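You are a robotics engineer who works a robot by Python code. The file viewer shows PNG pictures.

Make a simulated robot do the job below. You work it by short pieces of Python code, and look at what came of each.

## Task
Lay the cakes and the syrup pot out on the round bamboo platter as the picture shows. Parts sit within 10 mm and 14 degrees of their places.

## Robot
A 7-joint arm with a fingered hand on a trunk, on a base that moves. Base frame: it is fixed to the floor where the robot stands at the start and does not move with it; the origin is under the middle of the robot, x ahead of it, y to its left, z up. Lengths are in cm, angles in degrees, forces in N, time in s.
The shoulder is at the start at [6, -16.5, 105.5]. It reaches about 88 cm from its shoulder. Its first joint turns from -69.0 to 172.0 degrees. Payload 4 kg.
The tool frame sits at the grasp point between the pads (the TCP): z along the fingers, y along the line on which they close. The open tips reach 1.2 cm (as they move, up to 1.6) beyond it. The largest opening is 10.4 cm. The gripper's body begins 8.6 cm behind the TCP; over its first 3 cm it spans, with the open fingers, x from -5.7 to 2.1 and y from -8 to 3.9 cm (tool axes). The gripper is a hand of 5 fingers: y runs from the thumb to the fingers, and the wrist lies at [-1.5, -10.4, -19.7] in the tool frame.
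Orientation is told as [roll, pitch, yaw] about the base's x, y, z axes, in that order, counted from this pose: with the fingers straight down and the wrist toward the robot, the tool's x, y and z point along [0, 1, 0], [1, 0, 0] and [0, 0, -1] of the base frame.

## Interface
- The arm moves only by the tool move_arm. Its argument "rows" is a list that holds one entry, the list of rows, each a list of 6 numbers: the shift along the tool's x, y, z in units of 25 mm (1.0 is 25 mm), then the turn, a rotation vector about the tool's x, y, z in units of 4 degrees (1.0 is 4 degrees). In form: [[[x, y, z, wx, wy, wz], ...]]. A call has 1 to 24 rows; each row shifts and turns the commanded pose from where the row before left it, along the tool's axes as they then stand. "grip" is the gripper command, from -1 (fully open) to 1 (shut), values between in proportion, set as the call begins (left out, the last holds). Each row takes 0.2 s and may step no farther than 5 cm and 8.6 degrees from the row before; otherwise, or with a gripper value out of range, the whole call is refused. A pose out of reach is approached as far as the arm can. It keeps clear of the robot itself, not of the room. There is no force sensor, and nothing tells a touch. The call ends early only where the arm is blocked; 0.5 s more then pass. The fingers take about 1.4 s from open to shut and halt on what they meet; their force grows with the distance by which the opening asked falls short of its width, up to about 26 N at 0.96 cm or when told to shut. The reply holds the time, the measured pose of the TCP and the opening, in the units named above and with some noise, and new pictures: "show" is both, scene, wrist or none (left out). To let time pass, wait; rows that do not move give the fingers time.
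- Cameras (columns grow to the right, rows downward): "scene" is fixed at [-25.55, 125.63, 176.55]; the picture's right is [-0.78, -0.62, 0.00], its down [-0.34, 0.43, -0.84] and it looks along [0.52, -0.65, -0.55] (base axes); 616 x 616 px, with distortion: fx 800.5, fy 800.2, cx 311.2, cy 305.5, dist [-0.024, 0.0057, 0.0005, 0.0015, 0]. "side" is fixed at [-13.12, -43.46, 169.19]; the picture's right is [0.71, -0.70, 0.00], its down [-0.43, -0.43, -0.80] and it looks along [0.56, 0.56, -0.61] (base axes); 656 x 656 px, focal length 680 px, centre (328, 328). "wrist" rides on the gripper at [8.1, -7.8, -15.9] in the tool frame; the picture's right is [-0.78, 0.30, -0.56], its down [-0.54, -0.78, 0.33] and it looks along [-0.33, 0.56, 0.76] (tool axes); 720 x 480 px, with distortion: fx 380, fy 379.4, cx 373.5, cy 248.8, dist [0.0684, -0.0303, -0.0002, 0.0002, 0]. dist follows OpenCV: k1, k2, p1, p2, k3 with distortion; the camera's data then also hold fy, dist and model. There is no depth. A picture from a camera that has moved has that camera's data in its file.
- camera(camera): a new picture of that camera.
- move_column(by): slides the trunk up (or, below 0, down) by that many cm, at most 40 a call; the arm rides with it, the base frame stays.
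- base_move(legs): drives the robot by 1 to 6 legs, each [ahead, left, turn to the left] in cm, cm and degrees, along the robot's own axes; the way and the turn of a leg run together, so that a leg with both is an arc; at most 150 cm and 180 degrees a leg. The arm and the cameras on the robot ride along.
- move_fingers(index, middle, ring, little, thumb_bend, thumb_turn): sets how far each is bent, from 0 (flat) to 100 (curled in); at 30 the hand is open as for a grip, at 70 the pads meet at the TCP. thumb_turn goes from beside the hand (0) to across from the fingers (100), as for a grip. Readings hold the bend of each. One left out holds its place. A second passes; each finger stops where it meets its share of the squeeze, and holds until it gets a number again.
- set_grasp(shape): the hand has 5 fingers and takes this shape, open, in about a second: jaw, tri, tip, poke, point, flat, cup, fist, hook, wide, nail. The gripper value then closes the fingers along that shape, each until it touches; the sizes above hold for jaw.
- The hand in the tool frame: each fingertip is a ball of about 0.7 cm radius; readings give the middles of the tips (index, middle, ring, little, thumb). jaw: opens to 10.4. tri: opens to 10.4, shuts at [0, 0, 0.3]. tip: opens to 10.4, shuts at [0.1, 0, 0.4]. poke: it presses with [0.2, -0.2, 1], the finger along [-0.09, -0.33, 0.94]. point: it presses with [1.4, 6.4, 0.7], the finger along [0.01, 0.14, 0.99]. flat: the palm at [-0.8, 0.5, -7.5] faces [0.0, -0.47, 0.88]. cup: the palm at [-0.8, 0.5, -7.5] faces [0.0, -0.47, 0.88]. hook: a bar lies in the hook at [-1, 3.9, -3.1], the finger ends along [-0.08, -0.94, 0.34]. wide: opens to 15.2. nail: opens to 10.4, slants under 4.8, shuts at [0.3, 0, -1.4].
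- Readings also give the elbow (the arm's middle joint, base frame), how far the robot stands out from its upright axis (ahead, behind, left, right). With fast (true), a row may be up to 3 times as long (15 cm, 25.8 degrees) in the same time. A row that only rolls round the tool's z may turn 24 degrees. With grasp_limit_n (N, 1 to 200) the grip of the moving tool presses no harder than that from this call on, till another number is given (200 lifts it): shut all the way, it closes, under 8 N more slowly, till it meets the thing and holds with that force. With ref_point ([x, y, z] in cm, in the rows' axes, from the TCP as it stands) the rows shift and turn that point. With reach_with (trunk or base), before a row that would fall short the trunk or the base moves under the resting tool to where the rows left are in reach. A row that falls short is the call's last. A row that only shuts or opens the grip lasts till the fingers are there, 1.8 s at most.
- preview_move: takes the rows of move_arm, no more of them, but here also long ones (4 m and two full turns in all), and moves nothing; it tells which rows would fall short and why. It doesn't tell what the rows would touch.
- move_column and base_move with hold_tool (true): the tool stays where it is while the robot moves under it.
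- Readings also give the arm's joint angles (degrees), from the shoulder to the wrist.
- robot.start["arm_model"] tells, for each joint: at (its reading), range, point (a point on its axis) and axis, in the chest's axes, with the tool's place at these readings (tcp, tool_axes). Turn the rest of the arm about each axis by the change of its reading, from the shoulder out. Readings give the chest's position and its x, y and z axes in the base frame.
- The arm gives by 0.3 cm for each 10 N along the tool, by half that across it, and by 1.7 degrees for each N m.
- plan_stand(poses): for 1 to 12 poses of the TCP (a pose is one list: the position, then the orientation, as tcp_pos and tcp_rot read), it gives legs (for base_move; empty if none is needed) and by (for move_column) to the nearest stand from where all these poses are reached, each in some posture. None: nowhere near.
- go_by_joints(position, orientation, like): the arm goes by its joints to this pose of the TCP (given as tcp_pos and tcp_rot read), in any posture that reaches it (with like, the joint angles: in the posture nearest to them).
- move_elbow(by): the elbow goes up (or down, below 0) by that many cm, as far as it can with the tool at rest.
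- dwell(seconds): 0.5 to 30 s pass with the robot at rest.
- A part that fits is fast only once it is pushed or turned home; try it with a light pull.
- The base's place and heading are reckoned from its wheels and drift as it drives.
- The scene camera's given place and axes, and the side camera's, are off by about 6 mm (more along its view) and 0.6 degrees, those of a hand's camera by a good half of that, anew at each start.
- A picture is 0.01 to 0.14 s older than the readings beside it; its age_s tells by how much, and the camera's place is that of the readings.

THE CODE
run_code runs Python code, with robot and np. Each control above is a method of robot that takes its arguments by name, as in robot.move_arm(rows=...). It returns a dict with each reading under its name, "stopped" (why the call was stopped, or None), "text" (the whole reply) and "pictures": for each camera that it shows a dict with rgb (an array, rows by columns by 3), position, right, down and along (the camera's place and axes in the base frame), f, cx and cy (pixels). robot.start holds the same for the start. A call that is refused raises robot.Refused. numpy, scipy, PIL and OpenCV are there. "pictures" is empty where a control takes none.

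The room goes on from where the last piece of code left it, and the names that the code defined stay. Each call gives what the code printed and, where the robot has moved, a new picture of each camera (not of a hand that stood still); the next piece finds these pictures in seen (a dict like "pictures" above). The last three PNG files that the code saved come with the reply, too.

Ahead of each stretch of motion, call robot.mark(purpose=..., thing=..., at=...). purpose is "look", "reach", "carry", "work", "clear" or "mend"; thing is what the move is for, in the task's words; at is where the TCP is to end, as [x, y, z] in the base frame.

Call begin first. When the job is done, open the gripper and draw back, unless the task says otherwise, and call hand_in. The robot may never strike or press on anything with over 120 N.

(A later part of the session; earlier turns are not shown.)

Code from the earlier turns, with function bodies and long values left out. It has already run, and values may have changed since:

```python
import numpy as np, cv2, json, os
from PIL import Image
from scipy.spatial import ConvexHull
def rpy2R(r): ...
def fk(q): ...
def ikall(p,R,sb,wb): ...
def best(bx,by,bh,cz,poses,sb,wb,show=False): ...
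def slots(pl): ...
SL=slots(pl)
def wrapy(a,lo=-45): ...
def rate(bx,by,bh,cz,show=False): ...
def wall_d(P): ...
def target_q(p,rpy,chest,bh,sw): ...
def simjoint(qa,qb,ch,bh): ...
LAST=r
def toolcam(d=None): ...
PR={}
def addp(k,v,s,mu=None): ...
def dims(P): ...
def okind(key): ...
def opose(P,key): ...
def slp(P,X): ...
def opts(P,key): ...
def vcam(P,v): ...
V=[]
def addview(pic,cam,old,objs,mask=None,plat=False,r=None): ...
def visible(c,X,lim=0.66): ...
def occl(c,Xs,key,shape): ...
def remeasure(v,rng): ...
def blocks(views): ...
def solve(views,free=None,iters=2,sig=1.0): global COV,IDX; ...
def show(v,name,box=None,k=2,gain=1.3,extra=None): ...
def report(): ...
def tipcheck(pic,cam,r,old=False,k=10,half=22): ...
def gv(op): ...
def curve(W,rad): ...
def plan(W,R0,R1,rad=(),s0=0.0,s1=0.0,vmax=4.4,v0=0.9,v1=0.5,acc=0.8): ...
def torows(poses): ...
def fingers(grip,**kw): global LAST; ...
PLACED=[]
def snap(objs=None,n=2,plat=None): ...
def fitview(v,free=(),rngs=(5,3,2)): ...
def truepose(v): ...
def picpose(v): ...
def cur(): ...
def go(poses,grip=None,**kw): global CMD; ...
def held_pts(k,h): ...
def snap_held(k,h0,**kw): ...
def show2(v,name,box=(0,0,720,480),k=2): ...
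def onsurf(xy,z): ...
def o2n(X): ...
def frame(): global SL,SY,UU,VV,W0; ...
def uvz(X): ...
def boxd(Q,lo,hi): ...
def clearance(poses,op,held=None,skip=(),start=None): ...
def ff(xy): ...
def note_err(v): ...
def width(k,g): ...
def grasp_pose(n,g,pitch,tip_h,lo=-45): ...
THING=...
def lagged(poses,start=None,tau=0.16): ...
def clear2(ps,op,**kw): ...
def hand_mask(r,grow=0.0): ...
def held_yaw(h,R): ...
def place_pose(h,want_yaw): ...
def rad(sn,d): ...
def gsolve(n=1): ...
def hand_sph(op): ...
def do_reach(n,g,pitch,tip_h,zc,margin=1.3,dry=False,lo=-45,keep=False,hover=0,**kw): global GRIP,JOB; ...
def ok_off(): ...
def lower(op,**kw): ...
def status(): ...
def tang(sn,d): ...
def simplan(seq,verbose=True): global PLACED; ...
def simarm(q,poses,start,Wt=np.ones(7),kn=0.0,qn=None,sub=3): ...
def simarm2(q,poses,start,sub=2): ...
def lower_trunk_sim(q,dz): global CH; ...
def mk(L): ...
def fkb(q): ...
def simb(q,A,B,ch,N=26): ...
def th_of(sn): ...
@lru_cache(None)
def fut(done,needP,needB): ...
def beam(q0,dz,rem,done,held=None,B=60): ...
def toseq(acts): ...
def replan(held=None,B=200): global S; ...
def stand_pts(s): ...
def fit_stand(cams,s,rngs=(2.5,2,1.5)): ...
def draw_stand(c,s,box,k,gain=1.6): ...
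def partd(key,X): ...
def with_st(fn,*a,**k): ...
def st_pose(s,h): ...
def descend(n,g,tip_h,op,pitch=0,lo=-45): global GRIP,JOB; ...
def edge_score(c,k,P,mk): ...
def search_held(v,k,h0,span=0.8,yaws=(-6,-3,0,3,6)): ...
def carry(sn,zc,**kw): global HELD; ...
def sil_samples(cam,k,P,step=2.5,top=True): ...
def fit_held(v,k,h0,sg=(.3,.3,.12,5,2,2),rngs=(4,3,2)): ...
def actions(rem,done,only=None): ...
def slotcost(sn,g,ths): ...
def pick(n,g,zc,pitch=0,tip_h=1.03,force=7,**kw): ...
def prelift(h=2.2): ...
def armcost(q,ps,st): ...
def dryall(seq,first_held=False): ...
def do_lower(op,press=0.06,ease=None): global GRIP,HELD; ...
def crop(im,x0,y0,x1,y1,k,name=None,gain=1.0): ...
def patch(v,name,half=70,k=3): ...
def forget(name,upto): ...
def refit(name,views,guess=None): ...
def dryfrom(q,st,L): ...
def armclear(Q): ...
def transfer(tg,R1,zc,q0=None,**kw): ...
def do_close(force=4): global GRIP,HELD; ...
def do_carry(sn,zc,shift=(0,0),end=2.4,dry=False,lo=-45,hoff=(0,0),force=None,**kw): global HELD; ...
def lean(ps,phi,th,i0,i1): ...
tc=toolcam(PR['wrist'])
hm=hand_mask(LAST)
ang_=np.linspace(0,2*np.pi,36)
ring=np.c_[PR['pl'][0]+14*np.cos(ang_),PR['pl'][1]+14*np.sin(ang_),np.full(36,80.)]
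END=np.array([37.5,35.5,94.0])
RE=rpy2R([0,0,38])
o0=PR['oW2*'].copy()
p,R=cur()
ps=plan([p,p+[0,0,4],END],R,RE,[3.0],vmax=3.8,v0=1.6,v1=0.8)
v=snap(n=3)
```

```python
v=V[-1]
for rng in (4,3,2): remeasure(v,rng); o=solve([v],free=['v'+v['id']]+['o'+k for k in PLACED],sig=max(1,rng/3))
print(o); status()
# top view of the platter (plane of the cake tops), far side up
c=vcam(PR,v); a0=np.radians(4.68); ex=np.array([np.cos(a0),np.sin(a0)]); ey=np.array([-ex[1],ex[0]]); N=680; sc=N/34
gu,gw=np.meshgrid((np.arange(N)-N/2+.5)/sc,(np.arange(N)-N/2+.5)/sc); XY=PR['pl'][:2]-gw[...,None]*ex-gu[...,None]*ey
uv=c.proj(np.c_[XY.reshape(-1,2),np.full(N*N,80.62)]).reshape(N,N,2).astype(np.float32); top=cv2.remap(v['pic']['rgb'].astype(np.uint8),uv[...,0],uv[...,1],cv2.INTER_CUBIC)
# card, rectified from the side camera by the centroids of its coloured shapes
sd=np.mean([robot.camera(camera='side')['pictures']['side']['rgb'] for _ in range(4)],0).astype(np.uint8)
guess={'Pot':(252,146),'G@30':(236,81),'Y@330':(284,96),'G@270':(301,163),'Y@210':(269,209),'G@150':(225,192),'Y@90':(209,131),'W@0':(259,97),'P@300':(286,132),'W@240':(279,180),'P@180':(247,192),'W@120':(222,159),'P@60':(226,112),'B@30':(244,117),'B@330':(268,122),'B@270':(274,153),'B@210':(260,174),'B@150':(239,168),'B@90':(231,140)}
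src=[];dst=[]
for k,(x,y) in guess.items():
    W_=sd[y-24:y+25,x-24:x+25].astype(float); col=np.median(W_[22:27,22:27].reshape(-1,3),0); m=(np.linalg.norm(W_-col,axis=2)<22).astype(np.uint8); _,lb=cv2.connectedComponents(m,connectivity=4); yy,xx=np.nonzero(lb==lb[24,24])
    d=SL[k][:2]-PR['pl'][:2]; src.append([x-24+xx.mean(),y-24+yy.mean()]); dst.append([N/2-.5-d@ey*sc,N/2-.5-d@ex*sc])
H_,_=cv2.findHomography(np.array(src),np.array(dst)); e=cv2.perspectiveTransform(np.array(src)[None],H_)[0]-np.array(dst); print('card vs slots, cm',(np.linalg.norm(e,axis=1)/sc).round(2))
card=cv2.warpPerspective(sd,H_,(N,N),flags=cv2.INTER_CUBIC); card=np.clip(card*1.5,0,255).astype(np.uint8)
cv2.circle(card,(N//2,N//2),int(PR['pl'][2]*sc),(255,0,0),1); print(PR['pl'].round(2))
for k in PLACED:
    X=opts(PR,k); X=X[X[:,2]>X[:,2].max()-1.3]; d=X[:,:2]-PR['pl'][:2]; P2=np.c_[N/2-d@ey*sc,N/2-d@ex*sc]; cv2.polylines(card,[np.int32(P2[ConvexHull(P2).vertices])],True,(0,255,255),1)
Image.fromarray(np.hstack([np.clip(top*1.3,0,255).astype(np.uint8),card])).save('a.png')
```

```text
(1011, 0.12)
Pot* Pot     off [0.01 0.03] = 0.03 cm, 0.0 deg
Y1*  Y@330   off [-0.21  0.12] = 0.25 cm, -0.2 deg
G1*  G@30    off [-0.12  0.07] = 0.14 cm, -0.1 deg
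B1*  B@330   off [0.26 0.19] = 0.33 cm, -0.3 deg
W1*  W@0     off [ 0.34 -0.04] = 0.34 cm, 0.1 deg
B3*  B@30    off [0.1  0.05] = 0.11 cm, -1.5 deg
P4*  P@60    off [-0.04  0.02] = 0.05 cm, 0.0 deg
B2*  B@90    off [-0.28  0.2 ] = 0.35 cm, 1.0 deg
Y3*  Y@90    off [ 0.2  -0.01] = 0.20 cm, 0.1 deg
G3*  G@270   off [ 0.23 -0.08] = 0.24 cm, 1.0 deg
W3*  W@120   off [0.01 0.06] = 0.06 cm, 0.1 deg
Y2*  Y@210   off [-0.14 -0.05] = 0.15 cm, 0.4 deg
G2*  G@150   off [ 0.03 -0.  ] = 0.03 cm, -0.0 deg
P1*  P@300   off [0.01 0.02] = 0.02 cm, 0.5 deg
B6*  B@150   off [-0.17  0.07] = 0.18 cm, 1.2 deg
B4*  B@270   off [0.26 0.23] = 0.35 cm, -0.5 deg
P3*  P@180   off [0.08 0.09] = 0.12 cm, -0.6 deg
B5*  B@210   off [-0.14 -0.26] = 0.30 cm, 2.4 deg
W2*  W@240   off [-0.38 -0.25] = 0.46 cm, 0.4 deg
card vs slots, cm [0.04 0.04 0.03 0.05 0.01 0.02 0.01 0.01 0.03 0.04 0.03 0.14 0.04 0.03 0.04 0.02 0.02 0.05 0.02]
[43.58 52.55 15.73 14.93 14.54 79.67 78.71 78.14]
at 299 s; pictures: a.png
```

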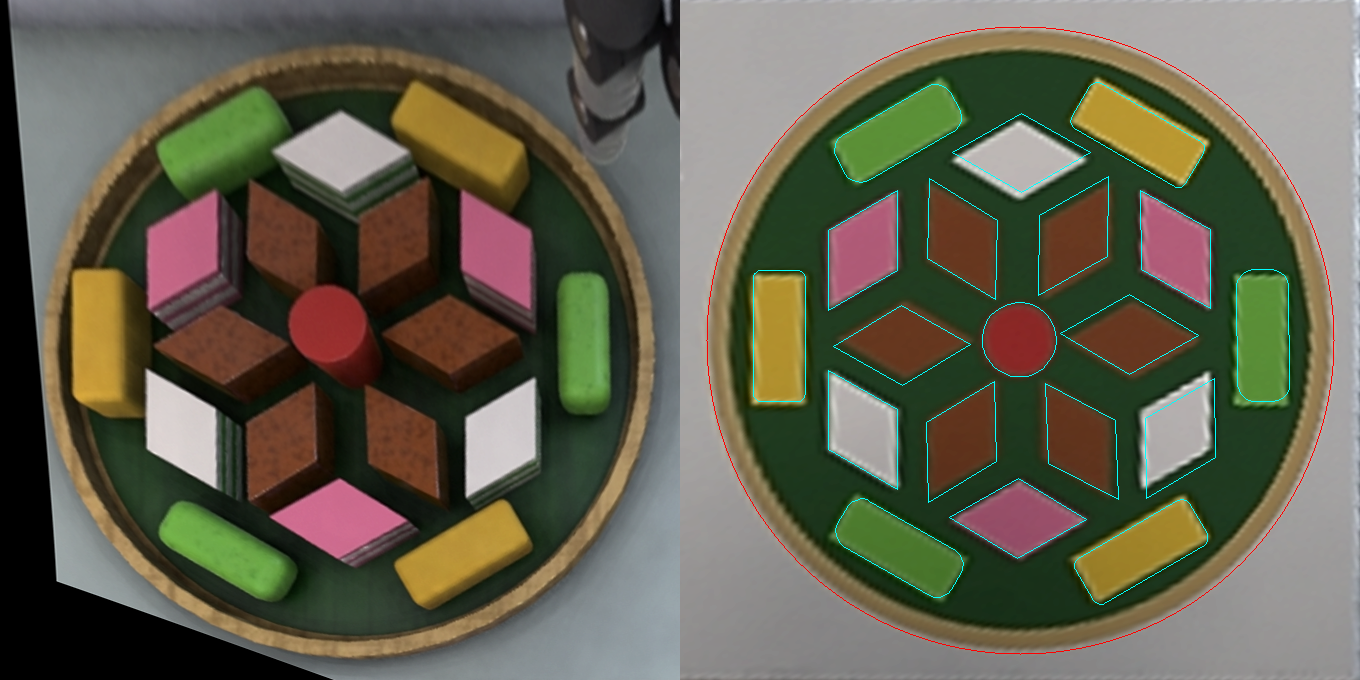

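Request:
hand_in()

```text
Handed in.
```

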